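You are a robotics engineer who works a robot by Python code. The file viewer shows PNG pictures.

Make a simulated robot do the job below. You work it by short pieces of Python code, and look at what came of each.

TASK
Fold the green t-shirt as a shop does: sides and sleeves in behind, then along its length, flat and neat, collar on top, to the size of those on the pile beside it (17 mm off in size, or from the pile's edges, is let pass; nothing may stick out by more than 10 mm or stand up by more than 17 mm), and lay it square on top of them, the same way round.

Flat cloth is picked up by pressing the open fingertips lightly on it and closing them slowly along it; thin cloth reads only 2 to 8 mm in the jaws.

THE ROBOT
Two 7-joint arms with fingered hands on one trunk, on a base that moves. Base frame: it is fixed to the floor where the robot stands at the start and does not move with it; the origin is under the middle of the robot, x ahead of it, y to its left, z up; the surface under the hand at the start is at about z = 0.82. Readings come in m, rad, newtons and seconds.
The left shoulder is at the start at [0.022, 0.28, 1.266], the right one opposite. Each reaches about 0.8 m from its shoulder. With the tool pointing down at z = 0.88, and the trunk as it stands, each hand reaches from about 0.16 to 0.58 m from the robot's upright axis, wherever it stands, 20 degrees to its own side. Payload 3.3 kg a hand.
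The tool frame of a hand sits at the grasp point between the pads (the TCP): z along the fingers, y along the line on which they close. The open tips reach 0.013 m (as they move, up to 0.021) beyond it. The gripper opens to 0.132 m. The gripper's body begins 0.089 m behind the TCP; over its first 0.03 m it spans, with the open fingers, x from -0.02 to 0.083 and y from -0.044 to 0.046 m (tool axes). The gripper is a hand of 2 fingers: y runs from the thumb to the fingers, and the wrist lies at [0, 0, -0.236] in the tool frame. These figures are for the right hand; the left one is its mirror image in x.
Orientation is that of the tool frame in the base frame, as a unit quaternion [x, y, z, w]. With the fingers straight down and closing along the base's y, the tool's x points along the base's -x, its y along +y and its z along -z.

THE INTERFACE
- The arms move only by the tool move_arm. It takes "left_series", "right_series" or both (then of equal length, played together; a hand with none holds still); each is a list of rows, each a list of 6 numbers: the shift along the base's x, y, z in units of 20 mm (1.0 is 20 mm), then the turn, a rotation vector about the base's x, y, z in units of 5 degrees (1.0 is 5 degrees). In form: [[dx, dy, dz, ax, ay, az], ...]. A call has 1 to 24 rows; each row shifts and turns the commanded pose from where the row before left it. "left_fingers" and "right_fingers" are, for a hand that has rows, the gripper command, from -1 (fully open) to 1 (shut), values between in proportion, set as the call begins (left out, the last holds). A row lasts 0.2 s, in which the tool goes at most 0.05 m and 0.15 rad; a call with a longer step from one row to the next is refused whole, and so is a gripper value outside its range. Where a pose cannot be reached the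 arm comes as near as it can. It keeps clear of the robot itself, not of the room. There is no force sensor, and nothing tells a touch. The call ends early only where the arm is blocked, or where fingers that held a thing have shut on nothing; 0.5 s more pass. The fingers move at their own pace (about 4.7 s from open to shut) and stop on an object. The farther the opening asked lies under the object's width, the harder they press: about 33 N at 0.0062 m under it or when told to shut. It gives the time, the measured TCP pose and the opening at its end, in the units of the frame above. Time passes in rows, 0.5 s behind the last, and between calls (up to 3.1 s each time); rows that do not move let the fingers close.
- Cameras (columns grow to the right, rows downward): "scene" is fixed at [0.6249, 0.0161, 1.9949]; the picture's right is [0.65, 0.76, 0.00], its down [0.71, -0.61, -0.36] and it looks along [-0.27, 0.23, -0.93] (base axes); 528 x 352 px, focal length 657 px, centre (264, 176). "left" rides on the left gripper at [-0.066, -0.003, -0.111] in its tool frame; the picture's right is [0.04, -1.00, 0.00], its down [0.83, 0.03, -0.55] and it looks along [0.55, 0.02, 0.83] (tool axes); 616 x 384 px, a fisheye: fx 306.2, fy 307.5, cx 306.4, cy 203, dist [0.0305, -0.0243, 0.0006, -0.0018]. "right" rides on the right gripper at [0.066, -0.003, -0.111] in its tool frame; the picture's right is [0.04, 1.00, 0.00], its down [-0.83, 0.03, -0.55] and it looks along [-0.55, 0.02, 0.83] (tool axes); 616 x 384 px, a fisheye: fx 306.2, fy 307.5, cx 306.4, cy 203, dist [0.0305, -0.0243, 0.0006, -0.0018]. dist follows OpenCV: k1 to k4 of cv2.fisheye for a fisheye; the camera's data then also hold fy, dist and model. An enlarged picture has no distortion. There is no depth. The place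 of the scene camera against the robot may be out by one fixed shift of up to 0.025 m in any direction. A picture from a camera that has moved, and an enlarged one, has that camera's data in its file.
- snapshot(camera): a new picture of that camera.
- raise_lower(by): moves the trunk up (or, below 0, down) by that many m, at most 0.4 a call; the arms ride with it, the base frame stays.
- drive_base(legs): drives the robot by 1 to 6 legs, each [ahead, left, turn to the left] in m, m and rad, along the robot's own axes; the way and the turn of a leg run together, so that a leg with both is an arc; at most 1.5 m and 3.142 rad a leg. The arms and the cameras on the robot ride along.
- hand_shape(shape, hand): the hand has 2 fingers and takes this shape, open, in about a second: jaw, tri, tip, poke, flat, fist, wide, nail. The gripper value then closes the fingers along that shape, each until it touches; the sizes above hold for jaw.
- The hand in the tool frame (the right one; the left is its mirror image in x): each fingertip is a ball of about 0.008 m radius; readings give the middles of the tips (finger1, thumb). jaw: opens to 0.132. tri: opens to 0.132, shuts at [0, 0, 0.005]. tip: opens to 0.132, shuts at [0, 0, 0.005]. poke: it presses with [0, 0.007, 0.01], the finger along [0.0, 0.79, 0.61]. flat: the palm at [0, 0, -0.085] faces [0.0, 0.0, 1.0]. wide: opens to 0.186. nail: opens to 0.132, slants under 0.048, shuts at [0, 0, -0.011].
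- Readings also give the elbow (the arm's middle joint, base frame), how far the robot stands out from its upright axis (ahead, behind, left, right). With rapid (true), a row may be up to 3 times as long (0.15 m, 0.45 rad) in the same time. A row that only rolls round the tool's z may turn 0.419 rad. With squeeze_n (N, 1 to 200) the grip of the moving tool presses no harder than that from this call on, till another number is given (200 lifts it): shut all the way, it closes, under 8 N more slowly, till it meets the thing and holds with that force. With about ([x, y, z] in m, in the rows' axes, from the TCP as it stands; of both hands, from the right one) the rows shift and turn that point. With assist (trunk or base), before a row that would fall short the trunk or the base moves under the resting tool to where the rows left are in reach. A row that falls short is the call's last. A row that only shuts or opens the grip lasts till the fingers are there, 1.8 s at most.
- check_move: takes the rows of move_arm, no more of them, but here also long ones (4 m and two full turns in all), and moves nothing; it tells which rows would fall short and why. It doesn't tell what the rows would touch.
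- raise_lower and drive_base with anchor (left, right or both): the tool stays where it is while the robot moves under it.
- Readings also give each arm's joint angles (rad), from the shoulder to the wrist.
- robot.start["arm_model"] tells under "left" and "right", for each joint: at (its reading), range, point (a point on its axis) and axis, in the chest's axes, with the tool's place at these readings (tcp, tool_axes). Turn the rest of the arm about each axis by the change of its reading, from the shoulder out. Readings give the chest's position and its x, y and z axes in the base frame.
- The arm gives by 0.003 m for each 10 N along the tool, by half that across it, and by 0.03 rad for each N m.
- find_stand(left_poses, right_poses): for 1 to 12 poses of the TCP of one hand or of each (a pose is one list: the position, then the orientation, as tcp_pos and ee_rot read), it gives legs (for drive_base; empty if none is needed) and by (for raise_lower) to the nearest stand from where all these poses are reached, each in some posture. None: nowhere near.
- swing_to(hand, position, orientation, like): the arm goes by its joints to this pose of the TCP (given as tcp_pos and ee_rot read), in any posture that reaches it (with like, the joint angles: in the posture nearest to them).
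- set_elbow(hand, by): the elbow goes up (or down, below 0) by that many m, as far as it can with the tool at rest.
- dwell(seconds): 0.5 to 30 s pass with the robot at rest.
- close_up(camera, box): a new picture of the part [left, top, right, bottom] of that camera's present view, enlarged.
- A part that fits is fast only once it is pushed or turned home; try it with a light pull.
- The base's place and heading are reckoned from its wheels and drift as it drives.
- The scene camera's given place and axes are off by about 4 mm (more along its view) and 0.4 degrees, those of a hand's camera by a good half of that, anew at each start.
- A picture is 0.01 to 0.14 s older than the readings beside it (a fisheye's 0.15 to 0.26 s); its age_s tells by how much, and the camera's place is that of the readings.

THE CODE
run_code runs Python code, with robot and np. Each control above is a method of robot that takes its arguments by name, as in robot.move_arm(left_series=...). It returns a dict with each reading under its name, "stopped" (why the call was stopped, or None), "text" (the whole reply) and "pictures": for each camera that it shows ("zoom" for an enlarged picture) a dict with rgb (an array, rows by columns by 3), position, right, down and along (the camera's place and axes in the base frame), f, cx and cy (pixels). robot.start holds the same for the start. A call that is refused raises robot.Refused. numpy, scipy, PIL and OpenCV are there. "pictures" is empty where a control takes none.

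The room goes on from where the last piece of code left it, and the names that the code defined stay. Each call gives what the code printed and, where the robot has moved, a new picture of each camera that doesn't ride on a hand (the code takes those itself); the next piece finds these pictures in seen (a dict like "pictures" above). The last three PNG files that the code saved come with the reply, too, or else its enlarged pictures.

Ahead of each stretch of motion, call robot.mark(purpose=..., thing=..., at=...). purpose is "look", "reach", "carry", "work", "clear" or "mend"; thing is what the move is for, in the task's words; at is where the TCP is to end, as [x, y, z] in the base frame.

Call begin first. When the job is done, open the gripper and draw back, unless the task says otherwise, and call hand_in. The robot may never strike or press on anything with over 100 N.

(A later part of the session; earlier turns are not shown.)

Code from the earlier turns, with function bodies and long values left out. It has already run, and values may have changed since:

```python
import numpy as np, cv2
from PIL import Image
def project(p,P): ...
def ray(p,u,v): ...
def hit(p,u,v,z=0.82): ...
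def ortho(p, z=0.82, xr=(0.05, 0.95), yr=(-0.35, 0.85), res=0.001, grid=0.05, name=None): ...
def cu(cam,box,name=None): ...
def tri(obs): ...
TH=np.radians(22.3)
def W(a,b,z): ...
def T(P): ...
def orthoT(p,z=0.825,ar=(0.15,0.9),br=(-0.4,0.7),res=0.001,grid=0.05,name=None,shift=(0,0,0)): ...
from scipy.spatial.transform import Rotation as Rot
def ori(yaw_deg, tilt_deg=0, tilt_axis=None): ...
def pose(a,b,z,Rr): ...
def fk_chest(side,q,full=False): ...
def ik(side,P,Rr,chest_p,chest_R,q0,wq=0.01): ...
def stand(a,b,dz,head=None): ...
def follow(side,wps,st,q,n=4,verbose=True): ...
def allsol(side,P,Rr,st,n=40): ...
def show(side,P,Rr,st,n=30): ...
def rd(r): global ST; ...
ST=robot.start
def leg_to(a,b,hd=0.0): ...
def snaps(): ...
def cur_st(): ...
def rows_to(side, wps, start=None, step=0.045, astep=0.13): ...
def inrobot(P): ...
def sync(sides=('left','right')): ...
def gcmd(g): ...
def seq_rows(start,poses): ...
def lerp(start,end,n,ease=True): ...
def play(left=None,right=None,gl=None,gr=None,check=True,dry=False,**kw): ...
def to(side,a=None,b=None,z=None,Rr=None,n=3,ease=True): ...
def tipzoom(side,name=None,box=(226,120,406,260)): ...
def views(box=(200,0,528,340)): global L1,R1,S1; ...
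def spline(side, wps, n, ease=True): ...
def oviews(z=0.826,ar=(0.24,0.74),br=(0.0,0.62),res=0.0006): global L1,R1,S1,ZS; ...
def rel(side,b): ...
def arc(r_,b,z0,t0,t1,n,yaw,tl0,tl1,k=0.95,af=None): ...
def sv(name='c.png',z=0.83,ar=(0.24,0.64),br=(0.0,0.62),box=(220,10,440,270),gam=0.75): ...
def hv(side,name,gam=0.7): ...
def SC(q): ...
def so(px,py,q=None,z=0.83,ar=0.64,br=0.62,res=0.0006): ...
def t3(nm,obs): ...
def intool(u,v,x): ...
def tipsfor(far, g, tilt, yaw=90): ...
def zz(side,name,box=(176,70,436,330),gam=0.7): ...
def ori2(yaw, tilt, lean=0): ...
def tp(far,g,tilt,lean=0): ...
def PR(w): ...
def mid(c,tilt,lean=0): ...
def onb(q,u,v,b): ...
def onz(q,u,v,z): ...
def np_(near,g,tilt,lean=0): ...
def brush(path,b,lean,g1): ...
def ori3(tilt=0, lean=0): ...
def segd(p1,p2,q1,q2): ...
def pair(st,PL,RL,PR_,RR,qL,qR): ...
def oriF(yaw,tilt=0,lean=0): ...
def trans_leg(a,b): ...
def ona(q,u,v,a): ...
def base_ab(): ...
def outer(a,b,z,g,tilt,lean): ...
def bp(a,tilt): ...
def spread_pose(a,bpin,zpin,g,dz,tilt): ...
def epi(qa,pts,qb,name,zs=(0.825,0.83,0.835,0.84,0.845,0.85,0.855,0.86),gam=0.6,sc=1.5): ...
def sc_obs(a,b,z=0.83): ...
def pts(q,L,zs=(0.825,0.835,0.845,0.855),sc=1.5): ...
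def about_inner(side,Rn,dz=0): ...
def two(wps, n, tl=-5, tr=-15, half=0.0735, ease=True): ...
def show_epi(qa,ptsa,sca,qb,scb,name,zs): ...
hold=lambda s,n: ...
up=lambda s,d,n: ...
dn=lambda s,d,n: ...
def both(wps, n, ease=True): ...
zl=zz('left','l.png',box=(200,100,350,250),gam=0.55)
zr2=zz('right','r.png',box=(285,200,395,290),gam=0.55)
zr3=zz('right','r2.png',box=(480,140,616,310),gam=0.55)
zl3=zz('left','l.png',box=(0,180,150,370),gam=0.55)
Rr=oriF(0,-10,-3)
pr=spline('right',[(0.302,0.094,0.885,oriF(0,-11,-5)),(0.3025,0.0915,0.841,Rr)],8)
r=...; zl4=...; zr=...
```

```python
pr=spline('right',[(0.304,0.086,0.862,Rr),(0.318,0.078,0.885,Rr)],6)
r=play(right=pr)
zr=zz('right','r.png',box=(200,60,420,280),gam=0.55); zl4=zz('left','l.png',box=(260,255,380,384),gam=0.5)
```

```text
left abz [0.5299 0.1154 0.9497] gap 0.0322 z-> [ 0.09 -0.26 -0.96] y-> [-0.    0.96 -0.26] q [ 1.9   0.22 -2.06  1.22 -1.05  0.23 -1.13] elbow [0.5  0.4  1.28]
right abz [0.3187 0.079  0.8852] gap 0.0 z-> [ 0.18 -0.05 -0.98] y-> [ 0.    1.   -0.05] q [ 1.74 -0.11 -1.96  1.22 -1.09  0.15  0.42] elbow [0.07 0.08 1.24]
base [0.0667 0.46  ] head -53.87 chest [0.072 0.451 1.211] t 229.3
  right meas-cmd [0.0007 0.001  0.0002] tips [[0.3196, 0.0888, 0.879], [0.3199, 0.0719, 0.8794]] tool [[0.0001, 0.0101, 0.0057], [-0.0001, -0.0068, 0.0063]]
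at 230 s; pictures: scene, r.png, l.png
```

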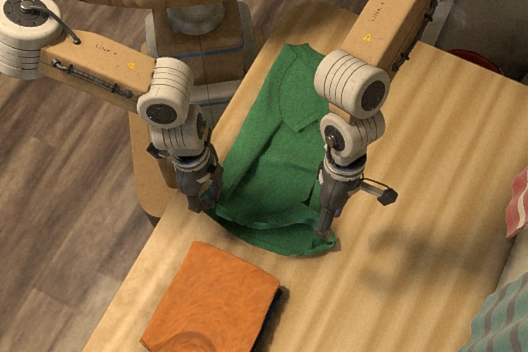

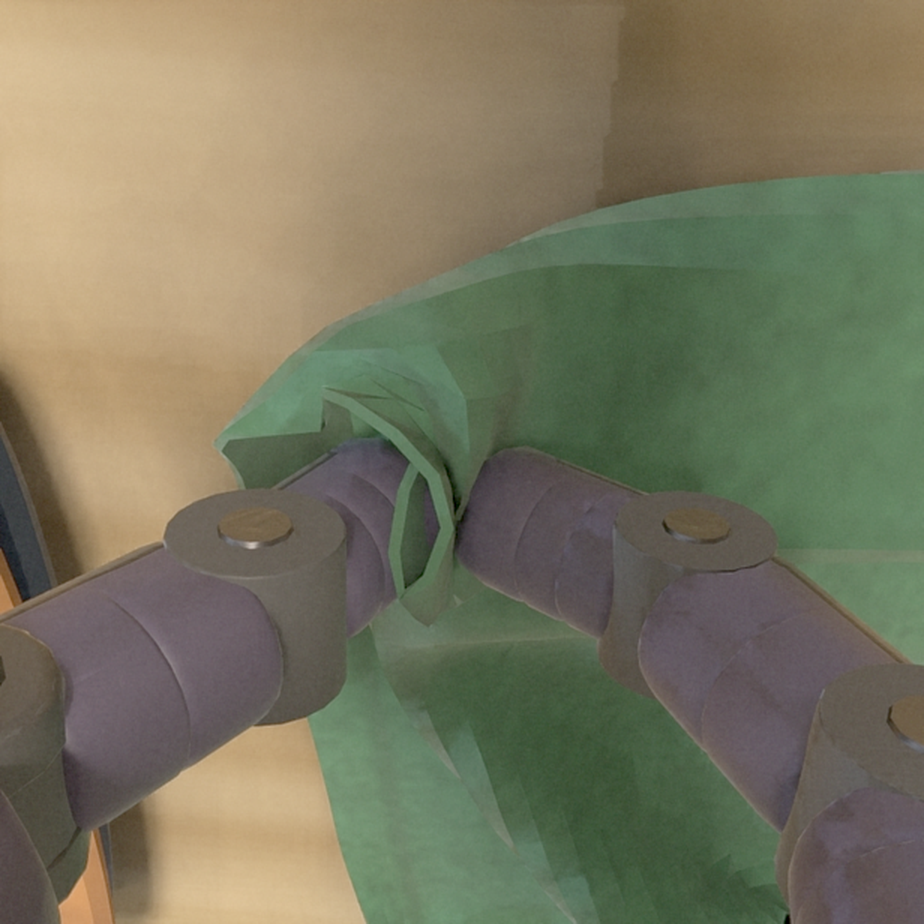

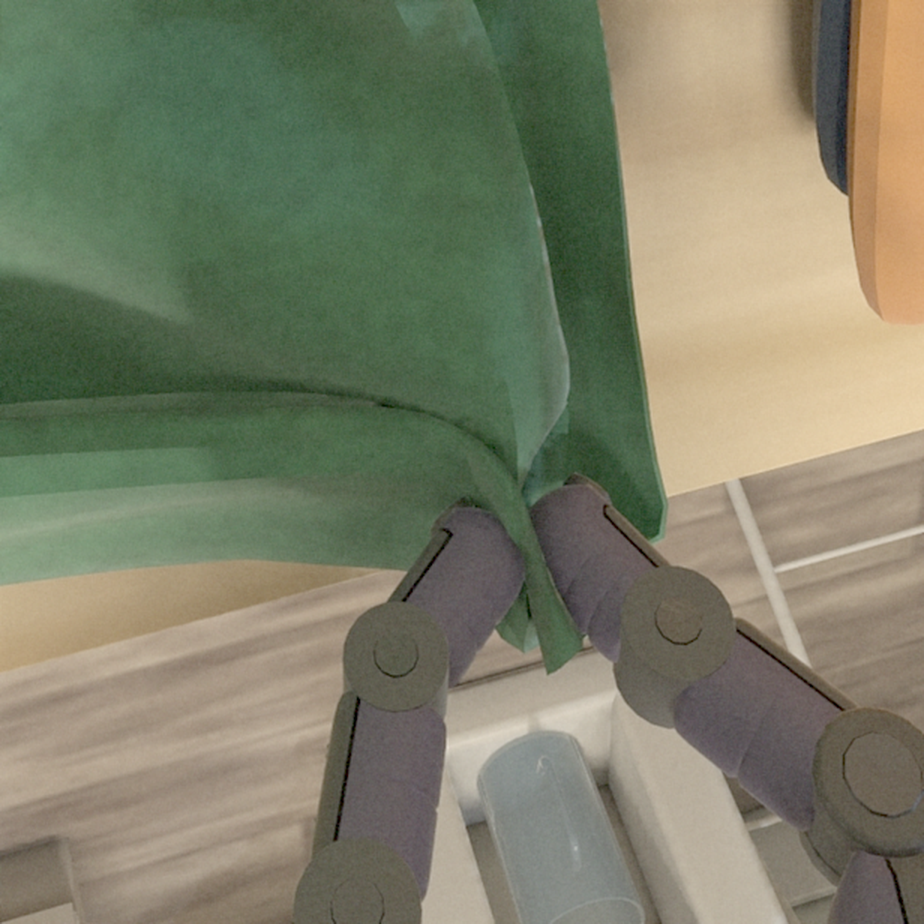

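```python
Rr2=oriF(0,-10,-6)
robot.mark(purpose='mend',thing='green t-shirt (lay the near hem corner flat)',at=W(0.302,0.05,0.841).tolist())
pr=spline('right',[(0.306,0.079,0.862,Rr),(0.302,0.08,0.8425,Rr2)],5)
r=play(right=pr)
pr=spline('right',[(0.302,0.070,0.8415,Rr2),(0.302,0.058,0.8408,Rr2),(0.301,0.046,0.8408,oriF(0,-10,-8))],8,ease=False)
r=play(right=pr,gr=0.03)
zr=zz('right','r.png',box=(220,80,460,280),gam=0.55); zl4=zz('left','l.png',box=(260,255,380,384),gam=0.5)
```

```text
left abz [0.5299 0.1154 0.9498] gap 0.0322 z-> [ 0.09 -0.26 -0.96] y-> [-0.    0.96 -0.26] q [ 1.9   0.22 -2.06  1.22 -1.05  0.23 -1.13] elbow [0.5  0.4  1.28]
right abz [0.3024 0.0805 0.8423] gap 0.0 z-> [ 0.17 -0.1  -0.98] y-> [ 0.    0.99 -0.1 ] q [ 1.66 -0.09 -2.    1.29 -1.05  0.    0.46] elbow [0.06 0.07 1.22]
base [0.0667 0.46  ] head -53.87 chest [0.072 0.452 1.211] t 231.0
  right meas-cmd [ 0.0004  0.0005 -0.0002] tips [[0.3033, 0.0899, 0.8357], [0.3035, 0.0731, 0.8369]] tool [[0.0001, 0.0101, 0.0057], [-0.0001, -0.0068, 0.0063]]
left abz [0.5298 0.1155 0.9498] gap 0.0322 z-> [ 0.09 -0.26 -0.96] y-> [-0.    0.96 -0.26] q [ 1.89  0.22 -2.06  1.22 -1.04  0.23 -1.13] elbow [0.5  0.4  1.28]
right abz [0.3013 0.0468 0.8412] gap 0.03 z-> [ 0.17 -0.13 -0.98] y-> [-0.    0.99 -0.13] q [ 1.67 -0.08 -2.07  1.23 -1.01  0.04  0.4 ] elbow [0.06 0.07 1.22]
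base [0.0667 0.46  ] head -53.87 chest [0.072 0.452 1.211] t 233.1
  right meas-cmd [0.0003 0.0008 0.0004] tips [[0.3022, 0.0688, 0.833], [0.3016, 0.0227, 0.8409]] tool [[0.0, 0.0229, 0.0053], [0.0003, -0.0238, 0.0035]]
at 233 s; pictures: scene, r.png, l.png
```

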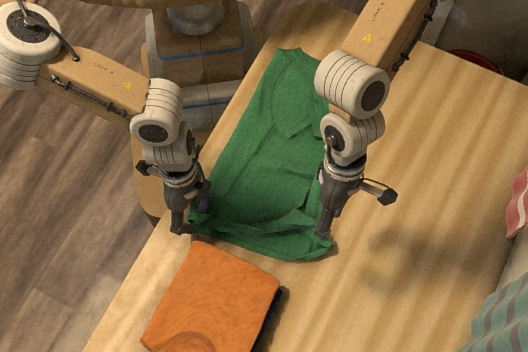

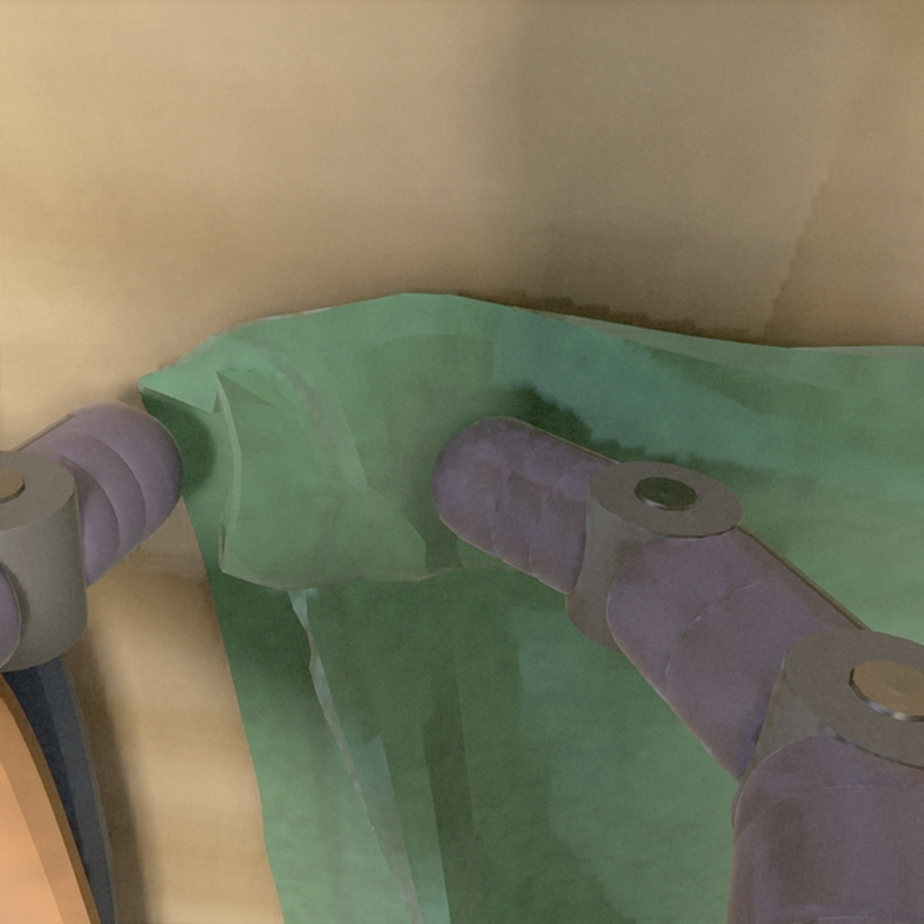

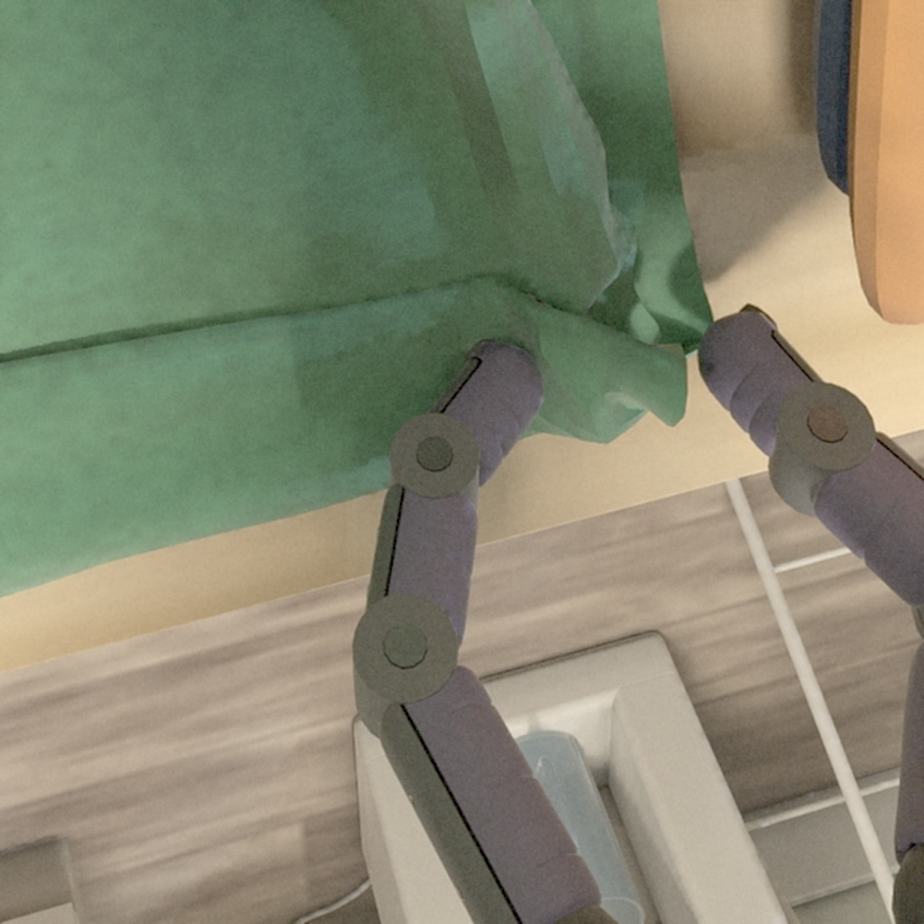

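```python
robot.mark(purpose='reach',thing='green t-shirt (far sleeve and far hem corner)',at=W(0.40,0.46,0.95).tolist())
pr=spline('right',[(0.301,0.047,0.885,oriF(0,-10,-8)),(0.26,0.03,0.945,oriF(-20,-6,-4)),(0.17,0.0,0.96,oriF(-54,0,0))],13)
pl=spline('left',[(0.45,0.16,0.955,oriF(10,-3,-9)),(0.30,0.20,0.95,oriF(36,0,0))],13)
r=play(left=pl,right=pr,gl=0.05)
if r:
    x,y,h=ST['robot x, y, heading']
    r=rd(robot.drive_base(legs=[[0,0,float(TH-h)]])); sync()
    ql=hv('left','l.png'); qr=hv('right','r.png'); qs=sv('c.png',z=0.83,ar=(0.24,0.60),br=(0.0,0.62))
```

```text
left abz [0.2984 0.2005 0.9501] gap 0.0504 z-> [ 0.  0. -1.] y-> [-0.59  0.81 -0.  ] q [ 1.98 -0.08 -1.88  1.65 -1.2   0.36  0.16] elbow [0.42 0.36 1.31]
right abz [1.701e-01 6.000e-04 9.606e-01] gap 0.0312 z-> [ 0. -0. -1.] y-> [ 0.81  0.59 -0.  ] q [ 2.    0.28 -2.03  1.55 -1.24  0.39  1.24] elbow [-0.03  0.02  1.31]
base [0.0667 0.46  ] head -53.87 chest [0.07  0.451 1.21 ] t 237.2
  left meas-cmd [-0.0016  0.0005  0.0001] tips [[0.2785, 0.2274, 0.9449], [0.3184, 0.1731, 0.9464]] tool [[0.0002, 0.0335, 0.0052], [0.0, -0.0339, 0.0037]]
  right meas-cmd [0.0001 0.0006 0.0006] tips [[0.1888, 0.0146, 0.9557], [0.1507, -0.0132, 0.9571]] tool [[0.0003, 0.0234, 0.0049], [0.0003, -0.0238, 0.0035]]
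left abz [0.4112 0.4984 0.9501] gap 0.0504 z-> [-0.  0. -1.] y-> [-1.   -0.01  0.  ] q [ 1.98 -0.08 -1.88  1.65 -1.2   0.36  0.16] elbow [0.36 0.69 1.31]
right abz [0.5    0.2775 0.9601] gap 0.0312 z-> [ 0. -0. -1.] y-> [-0.01  1.   -0.  ] q [ 2.    0.28 -2.03  1.55 -1.24  0.39  1.24] elbow [0.36 0.13 1.31]
base [0.0615 0.4632] head 0.56 chest [0.075 0.458 1.21 ] t 240.1
at 240 s; pictures: scene, l.png, r.png, c.png
```

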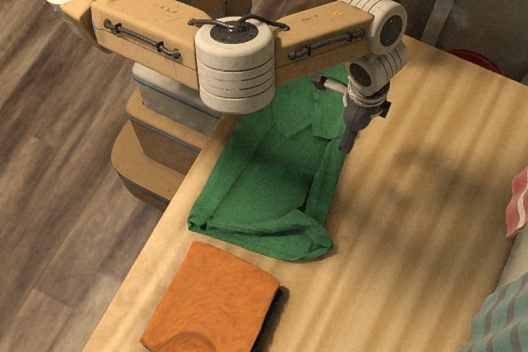

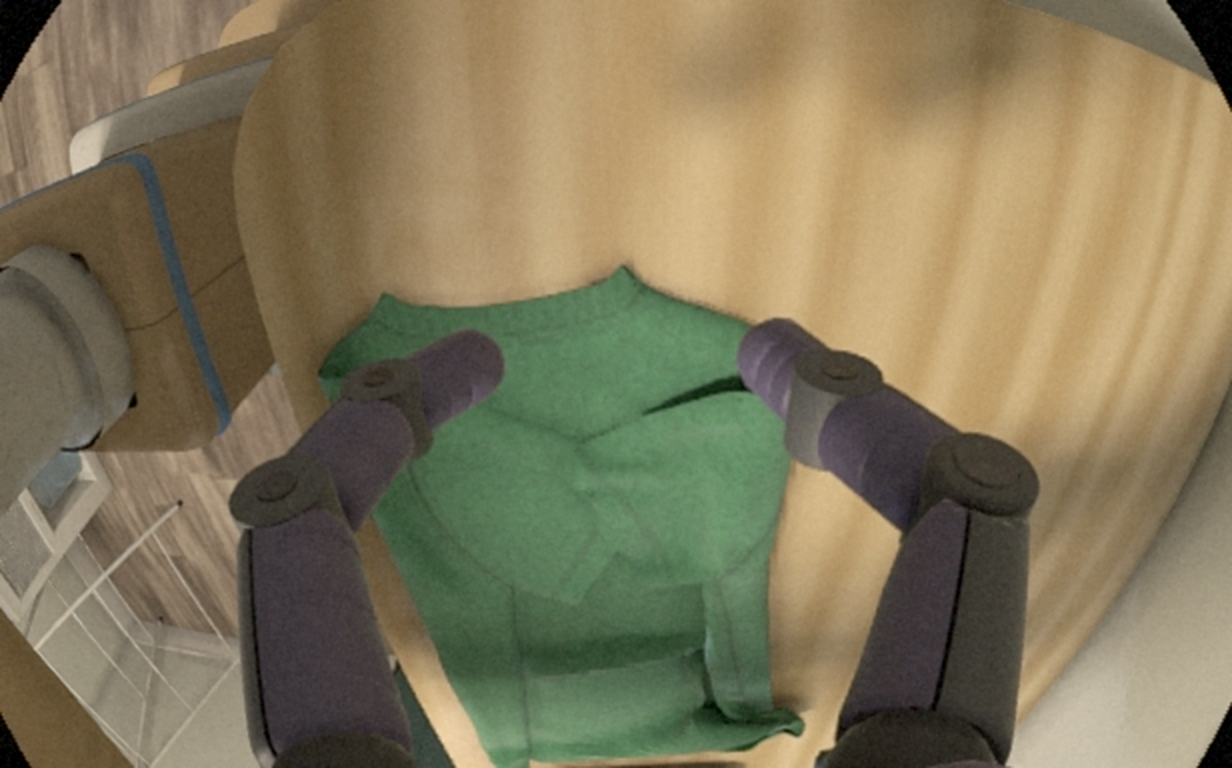

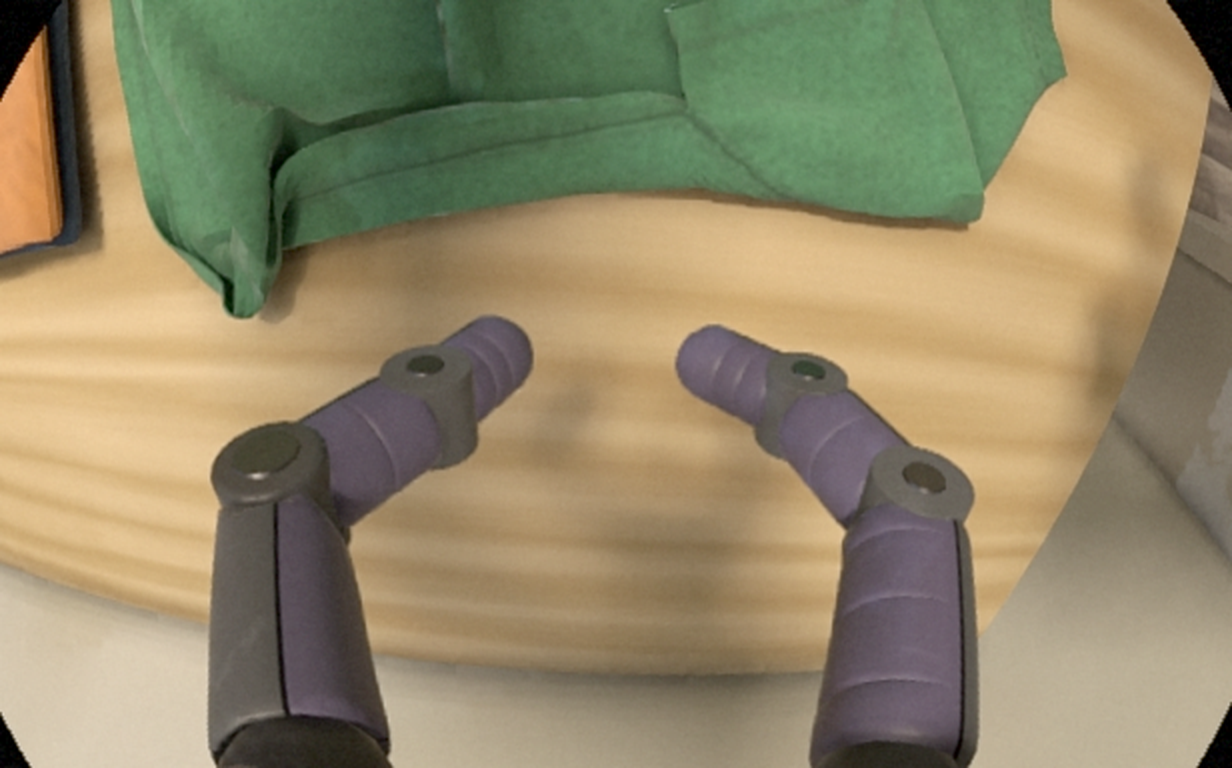

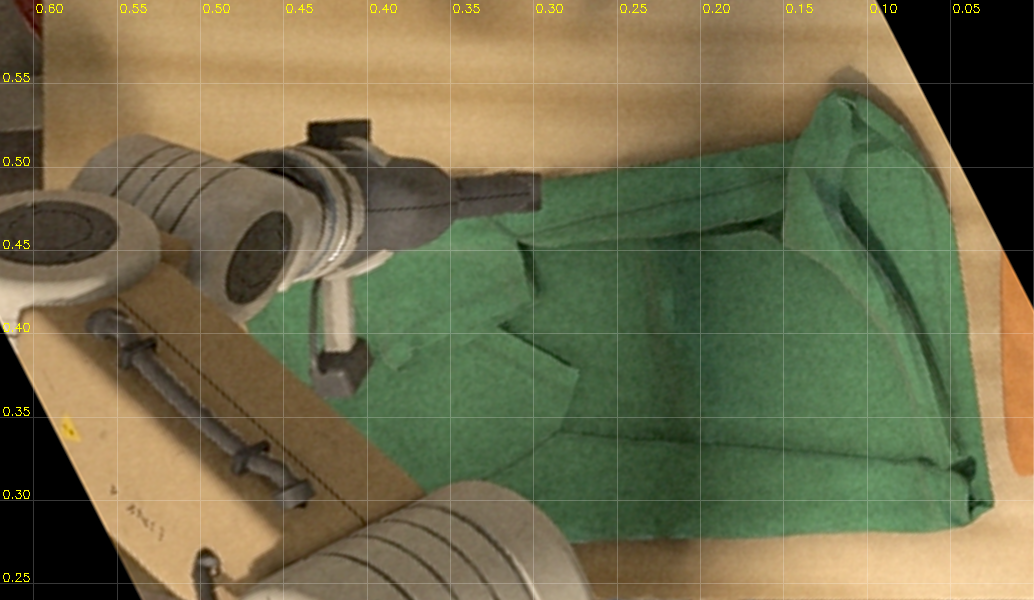

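```python
def ho(q,name,z=0.826,ar=(0.24,0.56),br=(0.2,0.64),res=0.0005,gam=0.6,grid=0.05):
    q=dict(q); q['rgb']=(255*(q['rgb']/255.)**gam).astype(np.uint8); return orthoT(q,z=z,ar=ar,br=br,res=res,name=name,grid=grid)
ho(ql,'l.png',br=(0.1,0.66)); ho(qr,'r.png',ar=(0.36,0.62),br=(0.0,0.66))
pts(ql,[('near tip',385,294),('far tip',623,266),('near shoulder',318,375)],zs=(0.822,0.826,0.83),sc=2)
pts(qr,[('far tip',1066,76),('far shoulder',983,215),('table end',1205,120),('table end',1160,290),('table end',1080,490)],zs=(0.82,0.826,0.83),sc=2)
```

```text
near tip [[0.31, 0.469], [0.312, 0.47], [0.313, 0.472]]
far tip [[0.414, 0.476], [0.414, 0.477], [0.414, 0.479]]
near shoulder [[0.265, 0.429], [0.267, 0.432], [0.27, 0.434]]
far tip [[0.409, 0.48], [0.409, 0.475], [0.41, 0.472]]
far shoulder [[0.485, 0.448], [0.484, 0.444], [0.483, 0.442]]
table end [[0.396, 0.596], [0.396, 0.589], [0.397, 0.584]]
table end [[0.502, 0.596], [0.501, 0.589], [0.5, 0.583]]
table end [[0.652, 0.607], [0.647, 0.6], [0.643, 0.594]]
at 240 s; pictures: l.png, r.png
```

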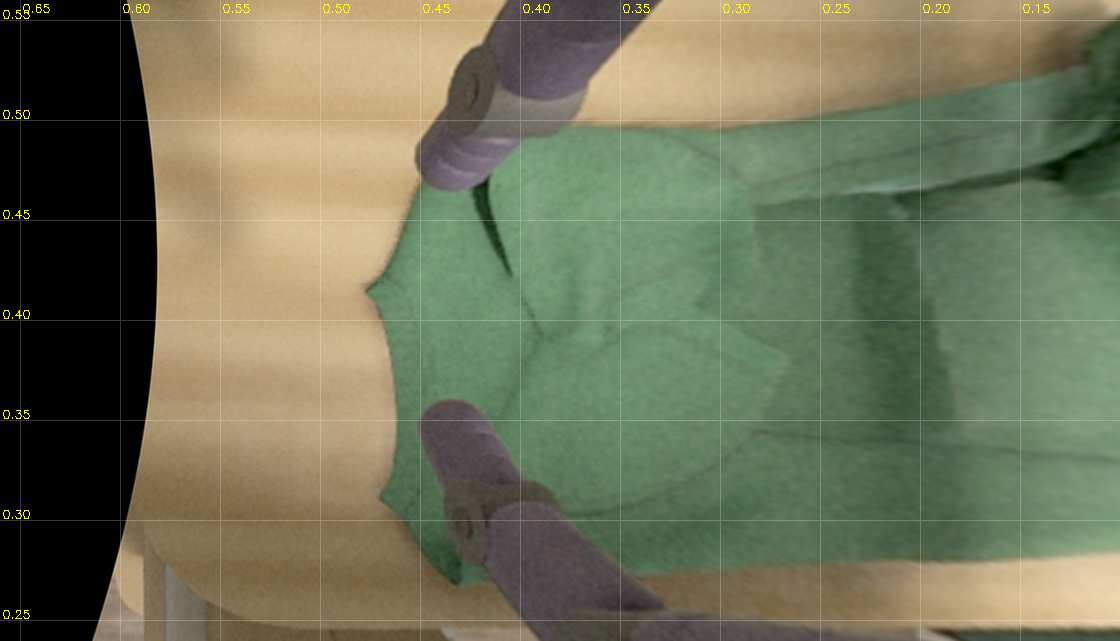

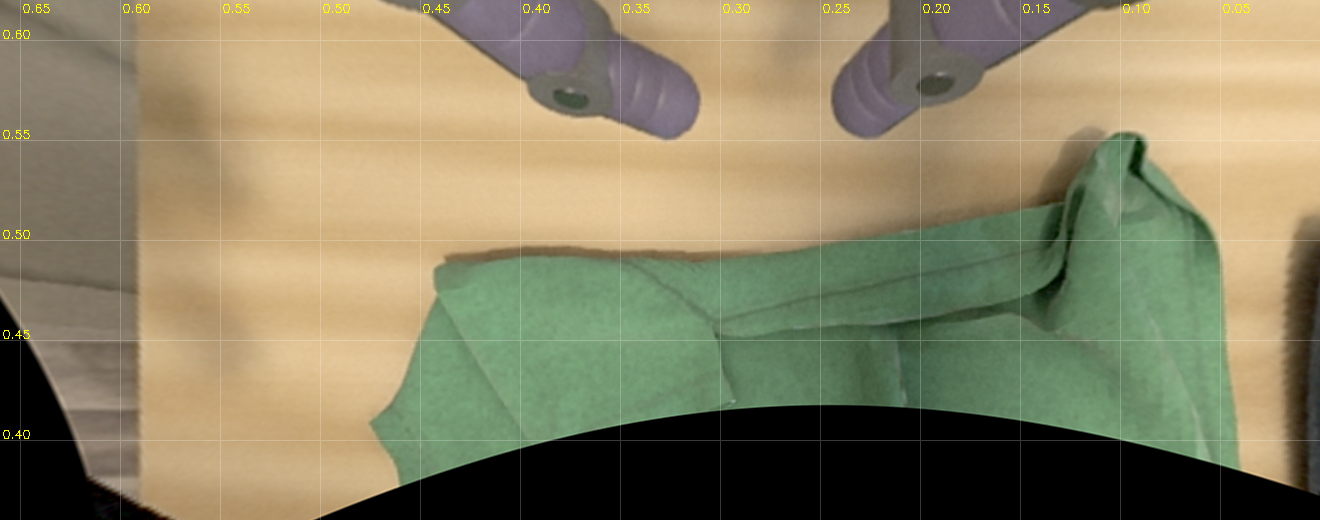

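```python
robot.mark(purpose='mend',thing='green t-shirt (slide it clear of the pile, to the table end)',at=W(0.388,0.571,0.835).tolist())
Ra=oriF(93,0,0); Rb=oriF(90,0,0)
pl=spline('left',[(0.378,0.425,0.895,Ra),(0.367,0.405,0.855,Ra),(0.367,0.405,0.8348,Ra)],9)
r=play(left=pl)
if r:
    pl=spline('left',[(0.376,0.44,0.8348,oriF(91.5,0,0)),(0.386,0.51,0.8348,Rb),(0.388,0.571,0.8348,Rb)],13)
    r=play(left=pl)
    ql=hv('left','l.png'); qr=hv('right','r.png'); qs=sv('c.png',z=0.83,ar=(0.24,0.60),br=(0.08,0.68))
```

```text
left hand would fall short: row 5, 6, 7 (row 5: the arm would meet the robot's body; short by 0.02 m and 0.0 rad; the last pose is in reach with the trunk moved by -0.3 m; with assist the robot looks for a place from which the rows are in reach)
left fingertips at the last pose, as now bent (base frame): [[0.156, 0.501, 0.829], [0.216, 0.53, 0.83]]
at 240 s; pictures: scene
```

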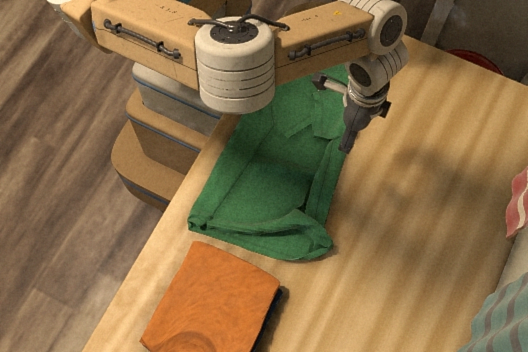

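```python
pl=spline('left',[(0.385,0.44,0.90,Ra),(0.367,0.405,0.858,Ra),(0.367,0.405,0.8348,Ra)],10)
for tgt in [(0.55,0.25,0.94,oriF(0,0,0)),(0.55,0.22,0.94,oriF(0,0,5)),(0.55,0.20,0.94,oriF(20,0,8))]:
    pr=spline('right',[tgt],5)
    play(left=pl,right=pr,dry=True)
```

```text
left hand would fall short: row 6, 7, 8 (row 6: the arm would meet the robot's body; short by 0.021 m and 0.0 rad; the last pose is in reach with the trunk moved by -0.3 m; with assist the robot looks for a place from which the rows are in reach)
left fingertips at the last pose, as now bent (base frame): [[0.156, 0.502, 0.829], [0.216, 0.53, 0.83]]
right fingertips at the last pose, as now bent (base frame): [[0.405, 0.461, 0.935], [0.423, 0.418, 0.936]]
left hand would fall short: row 6, 7, 8 (row 6: the arm would meet the robot's body; short by 0.021 m and 0.0 rad; the last pose is in reach with the trunk moved by -0.3 m; with assist the robot looks for a place from which the rows are in reach)
left fingertips at the last pose, as now bent (base frame): [[0.156, 0.502, 0.829], [0.216, 0.53, 0.83]]
right fingertips at the last pose, as now bent (base frame): [[0.416, 0.434, 0.937], [0.434, 0.391, 0.934]]
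left hand would fall short: row 6, 7, 8 (row 6: the arm would meet the robot's body; short by 0.021 m and 0.0 rad; the last pose is in reach with the trunk moved by -0.3 m; with assist the robot looks for a place from which the rows are in reach)
left fingertips at the last pose, as now bent (base frame): [[0.156, 0.502, 0.829], [0.216, 0.53, 0.83]]
right fingertips at the last pose, as now bent (base frame): [[0.417, 0.411, 0.938], [0.449, 0.377, 0.933]]
at 240 s; pictures: scene
```

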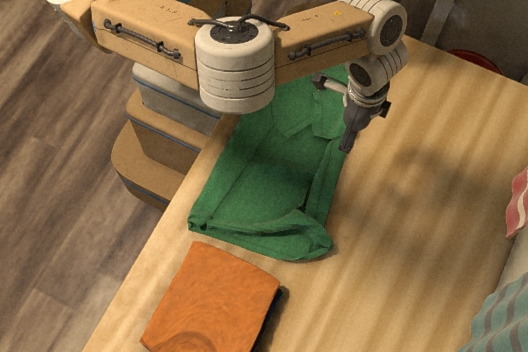

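```python
for ln in (-8,-14,-20):
    Ra=oriF(93,0,ln); Rb=oriF(90,0,ln)
    pl=spline('left',[(0.385,0.44,0.90,Ra),(0.367,0.405,0.858,Ra),(0.367,0.405,0.8348,Ra)],10)
    print(ln,end=' '); play(left=pl,dry=True)
```

```text
-8 every row is in reach
left fingertips at the last pose, as now bent (base frame): [[0.156, 0.501, 0.83], [0.217, 0.53, 0.83]]
-14 every row is in reach
left fingertips at the last pose, as now bent (base frame): [[0.156, 0.501, 0.83], [0.217, 0.529, 0.83]]
-20 every row is in reach
left fingertips at the last pose, as now bent (base frame): [[0.156, 0.5, 0.83], [0.217, 0.529, 0.83]]
at 240 s; pictures: scene
```

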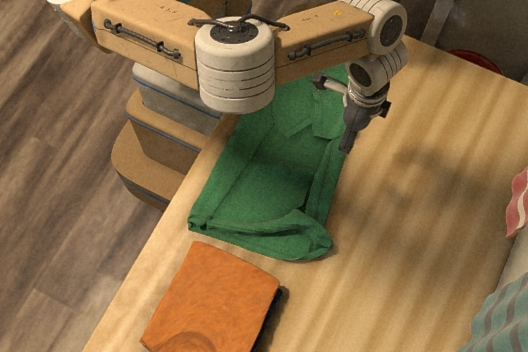

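```python
def oriG(yaw,tilt=0,lean=0):   # lean/tilt first, then the yaw about the vertical (relative to 90)
    return Rot.from_rotvec([0,0,np.radians(yaw-90)])*oriF(90,tilt,lean)
Ra=oriG(93,0,-10); Rb=oriG(90,0,-10)
pl=spline('left',[(0.385,0.44,0.90,Ra),(0.367,0.405,0.858,Ra),(0.367,0.405,0.8348,Ra)],10)
r=play(left=pl)
if r:
    pl=spline('left',[(0.376,0.44,0.8348,oriG(91.5,0,-10)),(0.386,0.51,0.8348,Rb),(0.388,0.571,0.8348,Rb)],13)
    r=play(left=pl)
    ql=hv('left','l.png'); qr=hv('right','r.png'); qs=sv('c.png',z=0.83,ar=(0.24,0.60),br=(0.08,0.68))
```

```text
left abz [0.3663 0.4046 0.8366] gap 0.0506 z-> [ 0.01 -0.17 -0.99] y-> [-1.   -0.05  0.  ] q [ 1.65 -0.25 -1.96  1.54 -1.    0.02  0.27] elbow [0.36 0.64 1.22]
right abz [0.4996 0.277  0.9603] gap 0.0312 z-> [ 0. -0. -1.] y-> [-0.01  1.   -0.  ] q [ 2.    0.28 -2.03  1.54 -1.24  0.39  1.24] elbow [0.36 0.13 1.31]
base [0.0615 0.4632] head 0.56 chest [0.074 0.458 1.21 ] t 242.5
  left meas-cmd [-0.0007 -0.0004  0.0018] tips [[0.3348, 0.4022, 0.8319], [0.4002, 0.4056, 0.8329]] tool [[0.0, 0.0316, 0.0048], [0.0, -0.0339, 0.0037]]
left abz [0.3882 0.5701 0.837 ] gap 0.0509 z-> [-0.   -0.18 -0.98] y-> [-1.   -0.01  0.  ] q [ 1.73  0.29 -2.09  1.96 -0.9  -0.06  0.04] elbow [0.37 0.8  1.24]
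right abz [0.4997 0.2776 0.9602] gap 0.0312 z-> [ 0. -0. -1.] y-> [-0.01  1.   -0.  ] q [ 2.    0.28 -2.03  1.54 -1.24  0.39  1.24] elbow [0.36 0.13 1.31]
base [0.0615 0.4632] head 0.56 chest [0.075 0.459 1.21 ] t 245.5
  left meas-cmd [ 0.0002 -0.0009  0.0022] tips [[0.3556, 0.5689, 0.8316], [0.4221, 0.5697, 0.8333]] tool [[0.0001, 0.0326, 0.0055], [0.0, -0.0339, 0.0037]]
at 246 s; pictures: scene, l.png, r.png, c.png
```

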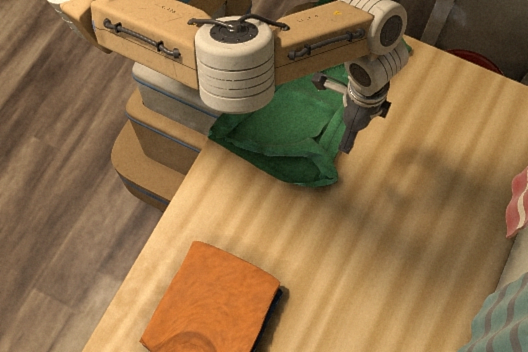

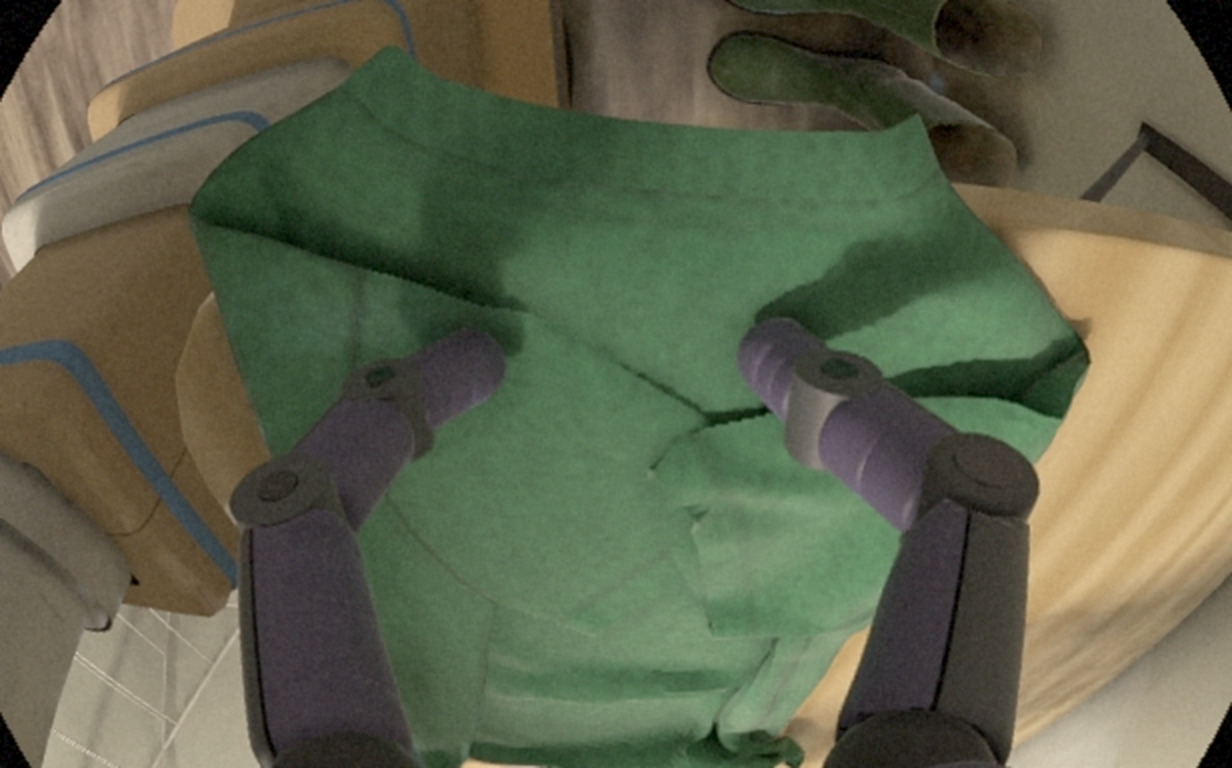

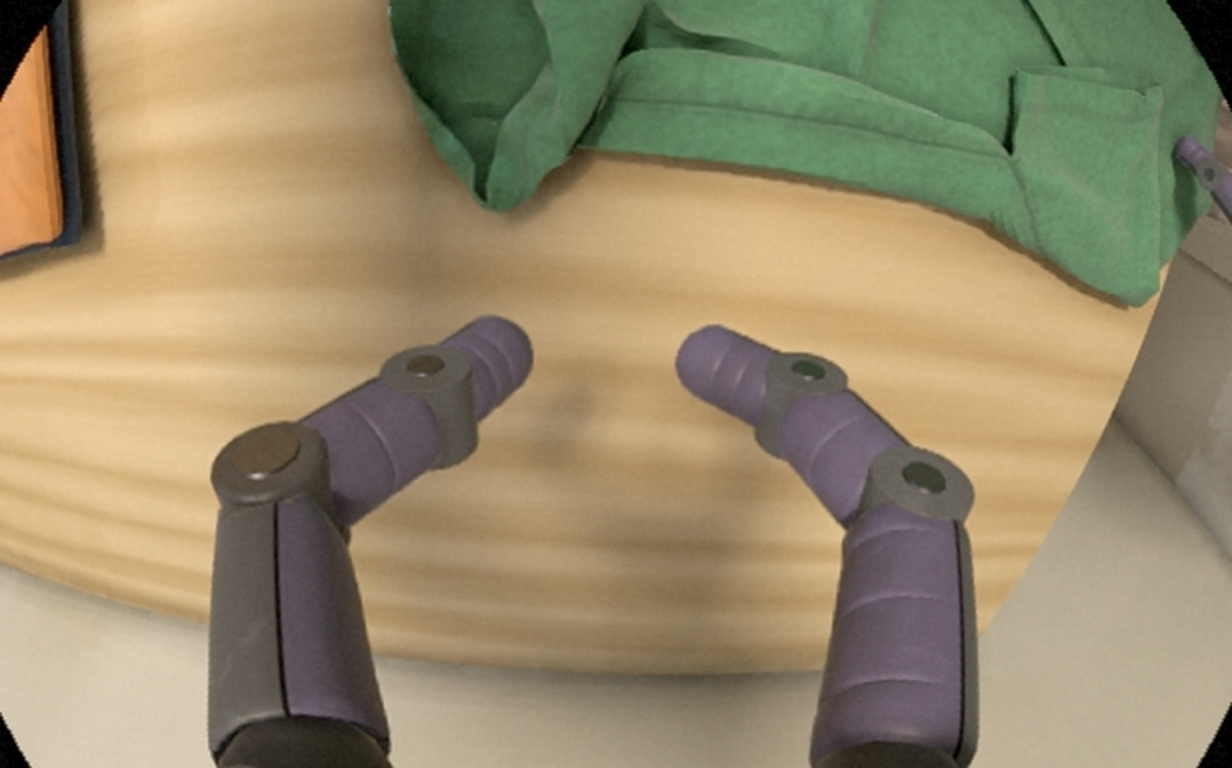

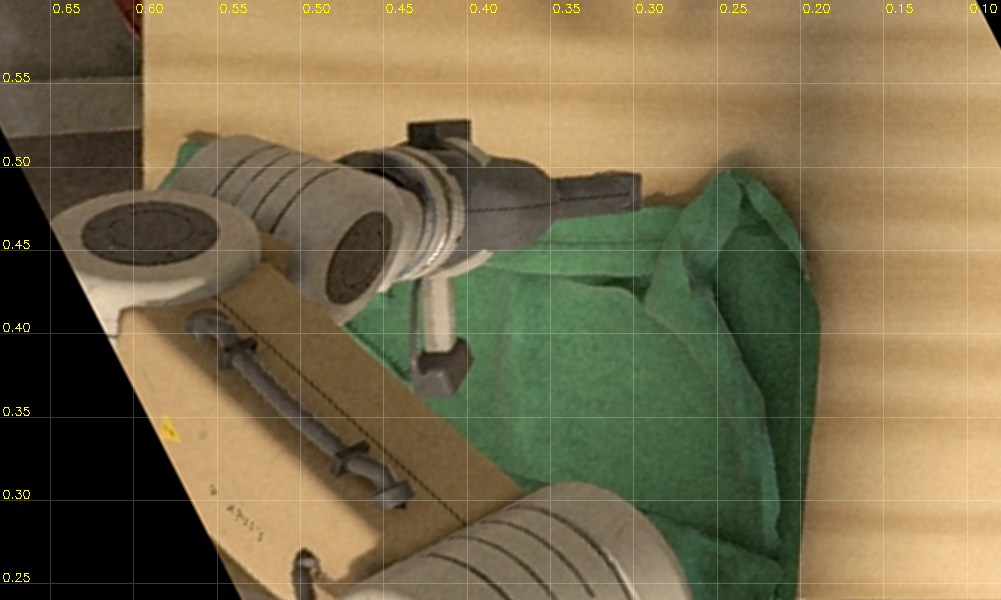

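```python
zr=zz('right','r.png',box=(185,0,335,130),gam=0.55)
z2=cu('scene',[200,110,350,210]); Image.fromarray((255*(z2['rgb']/255.)**0.6).astype(np.uint8)).resize((1320,880),Image.LANCZOS).save('s.png')
zl=zz('left','l.png',box=(190,280,420,384),gam=0.55)
print(T(zr['position']),T(zl['position']))
```

```text
[0.43257196 0.27491919 1.0701    ] [0.38983064 0.65560959 0.935     ]
at 246 s; pictures: r.png, s.png, l.png
```

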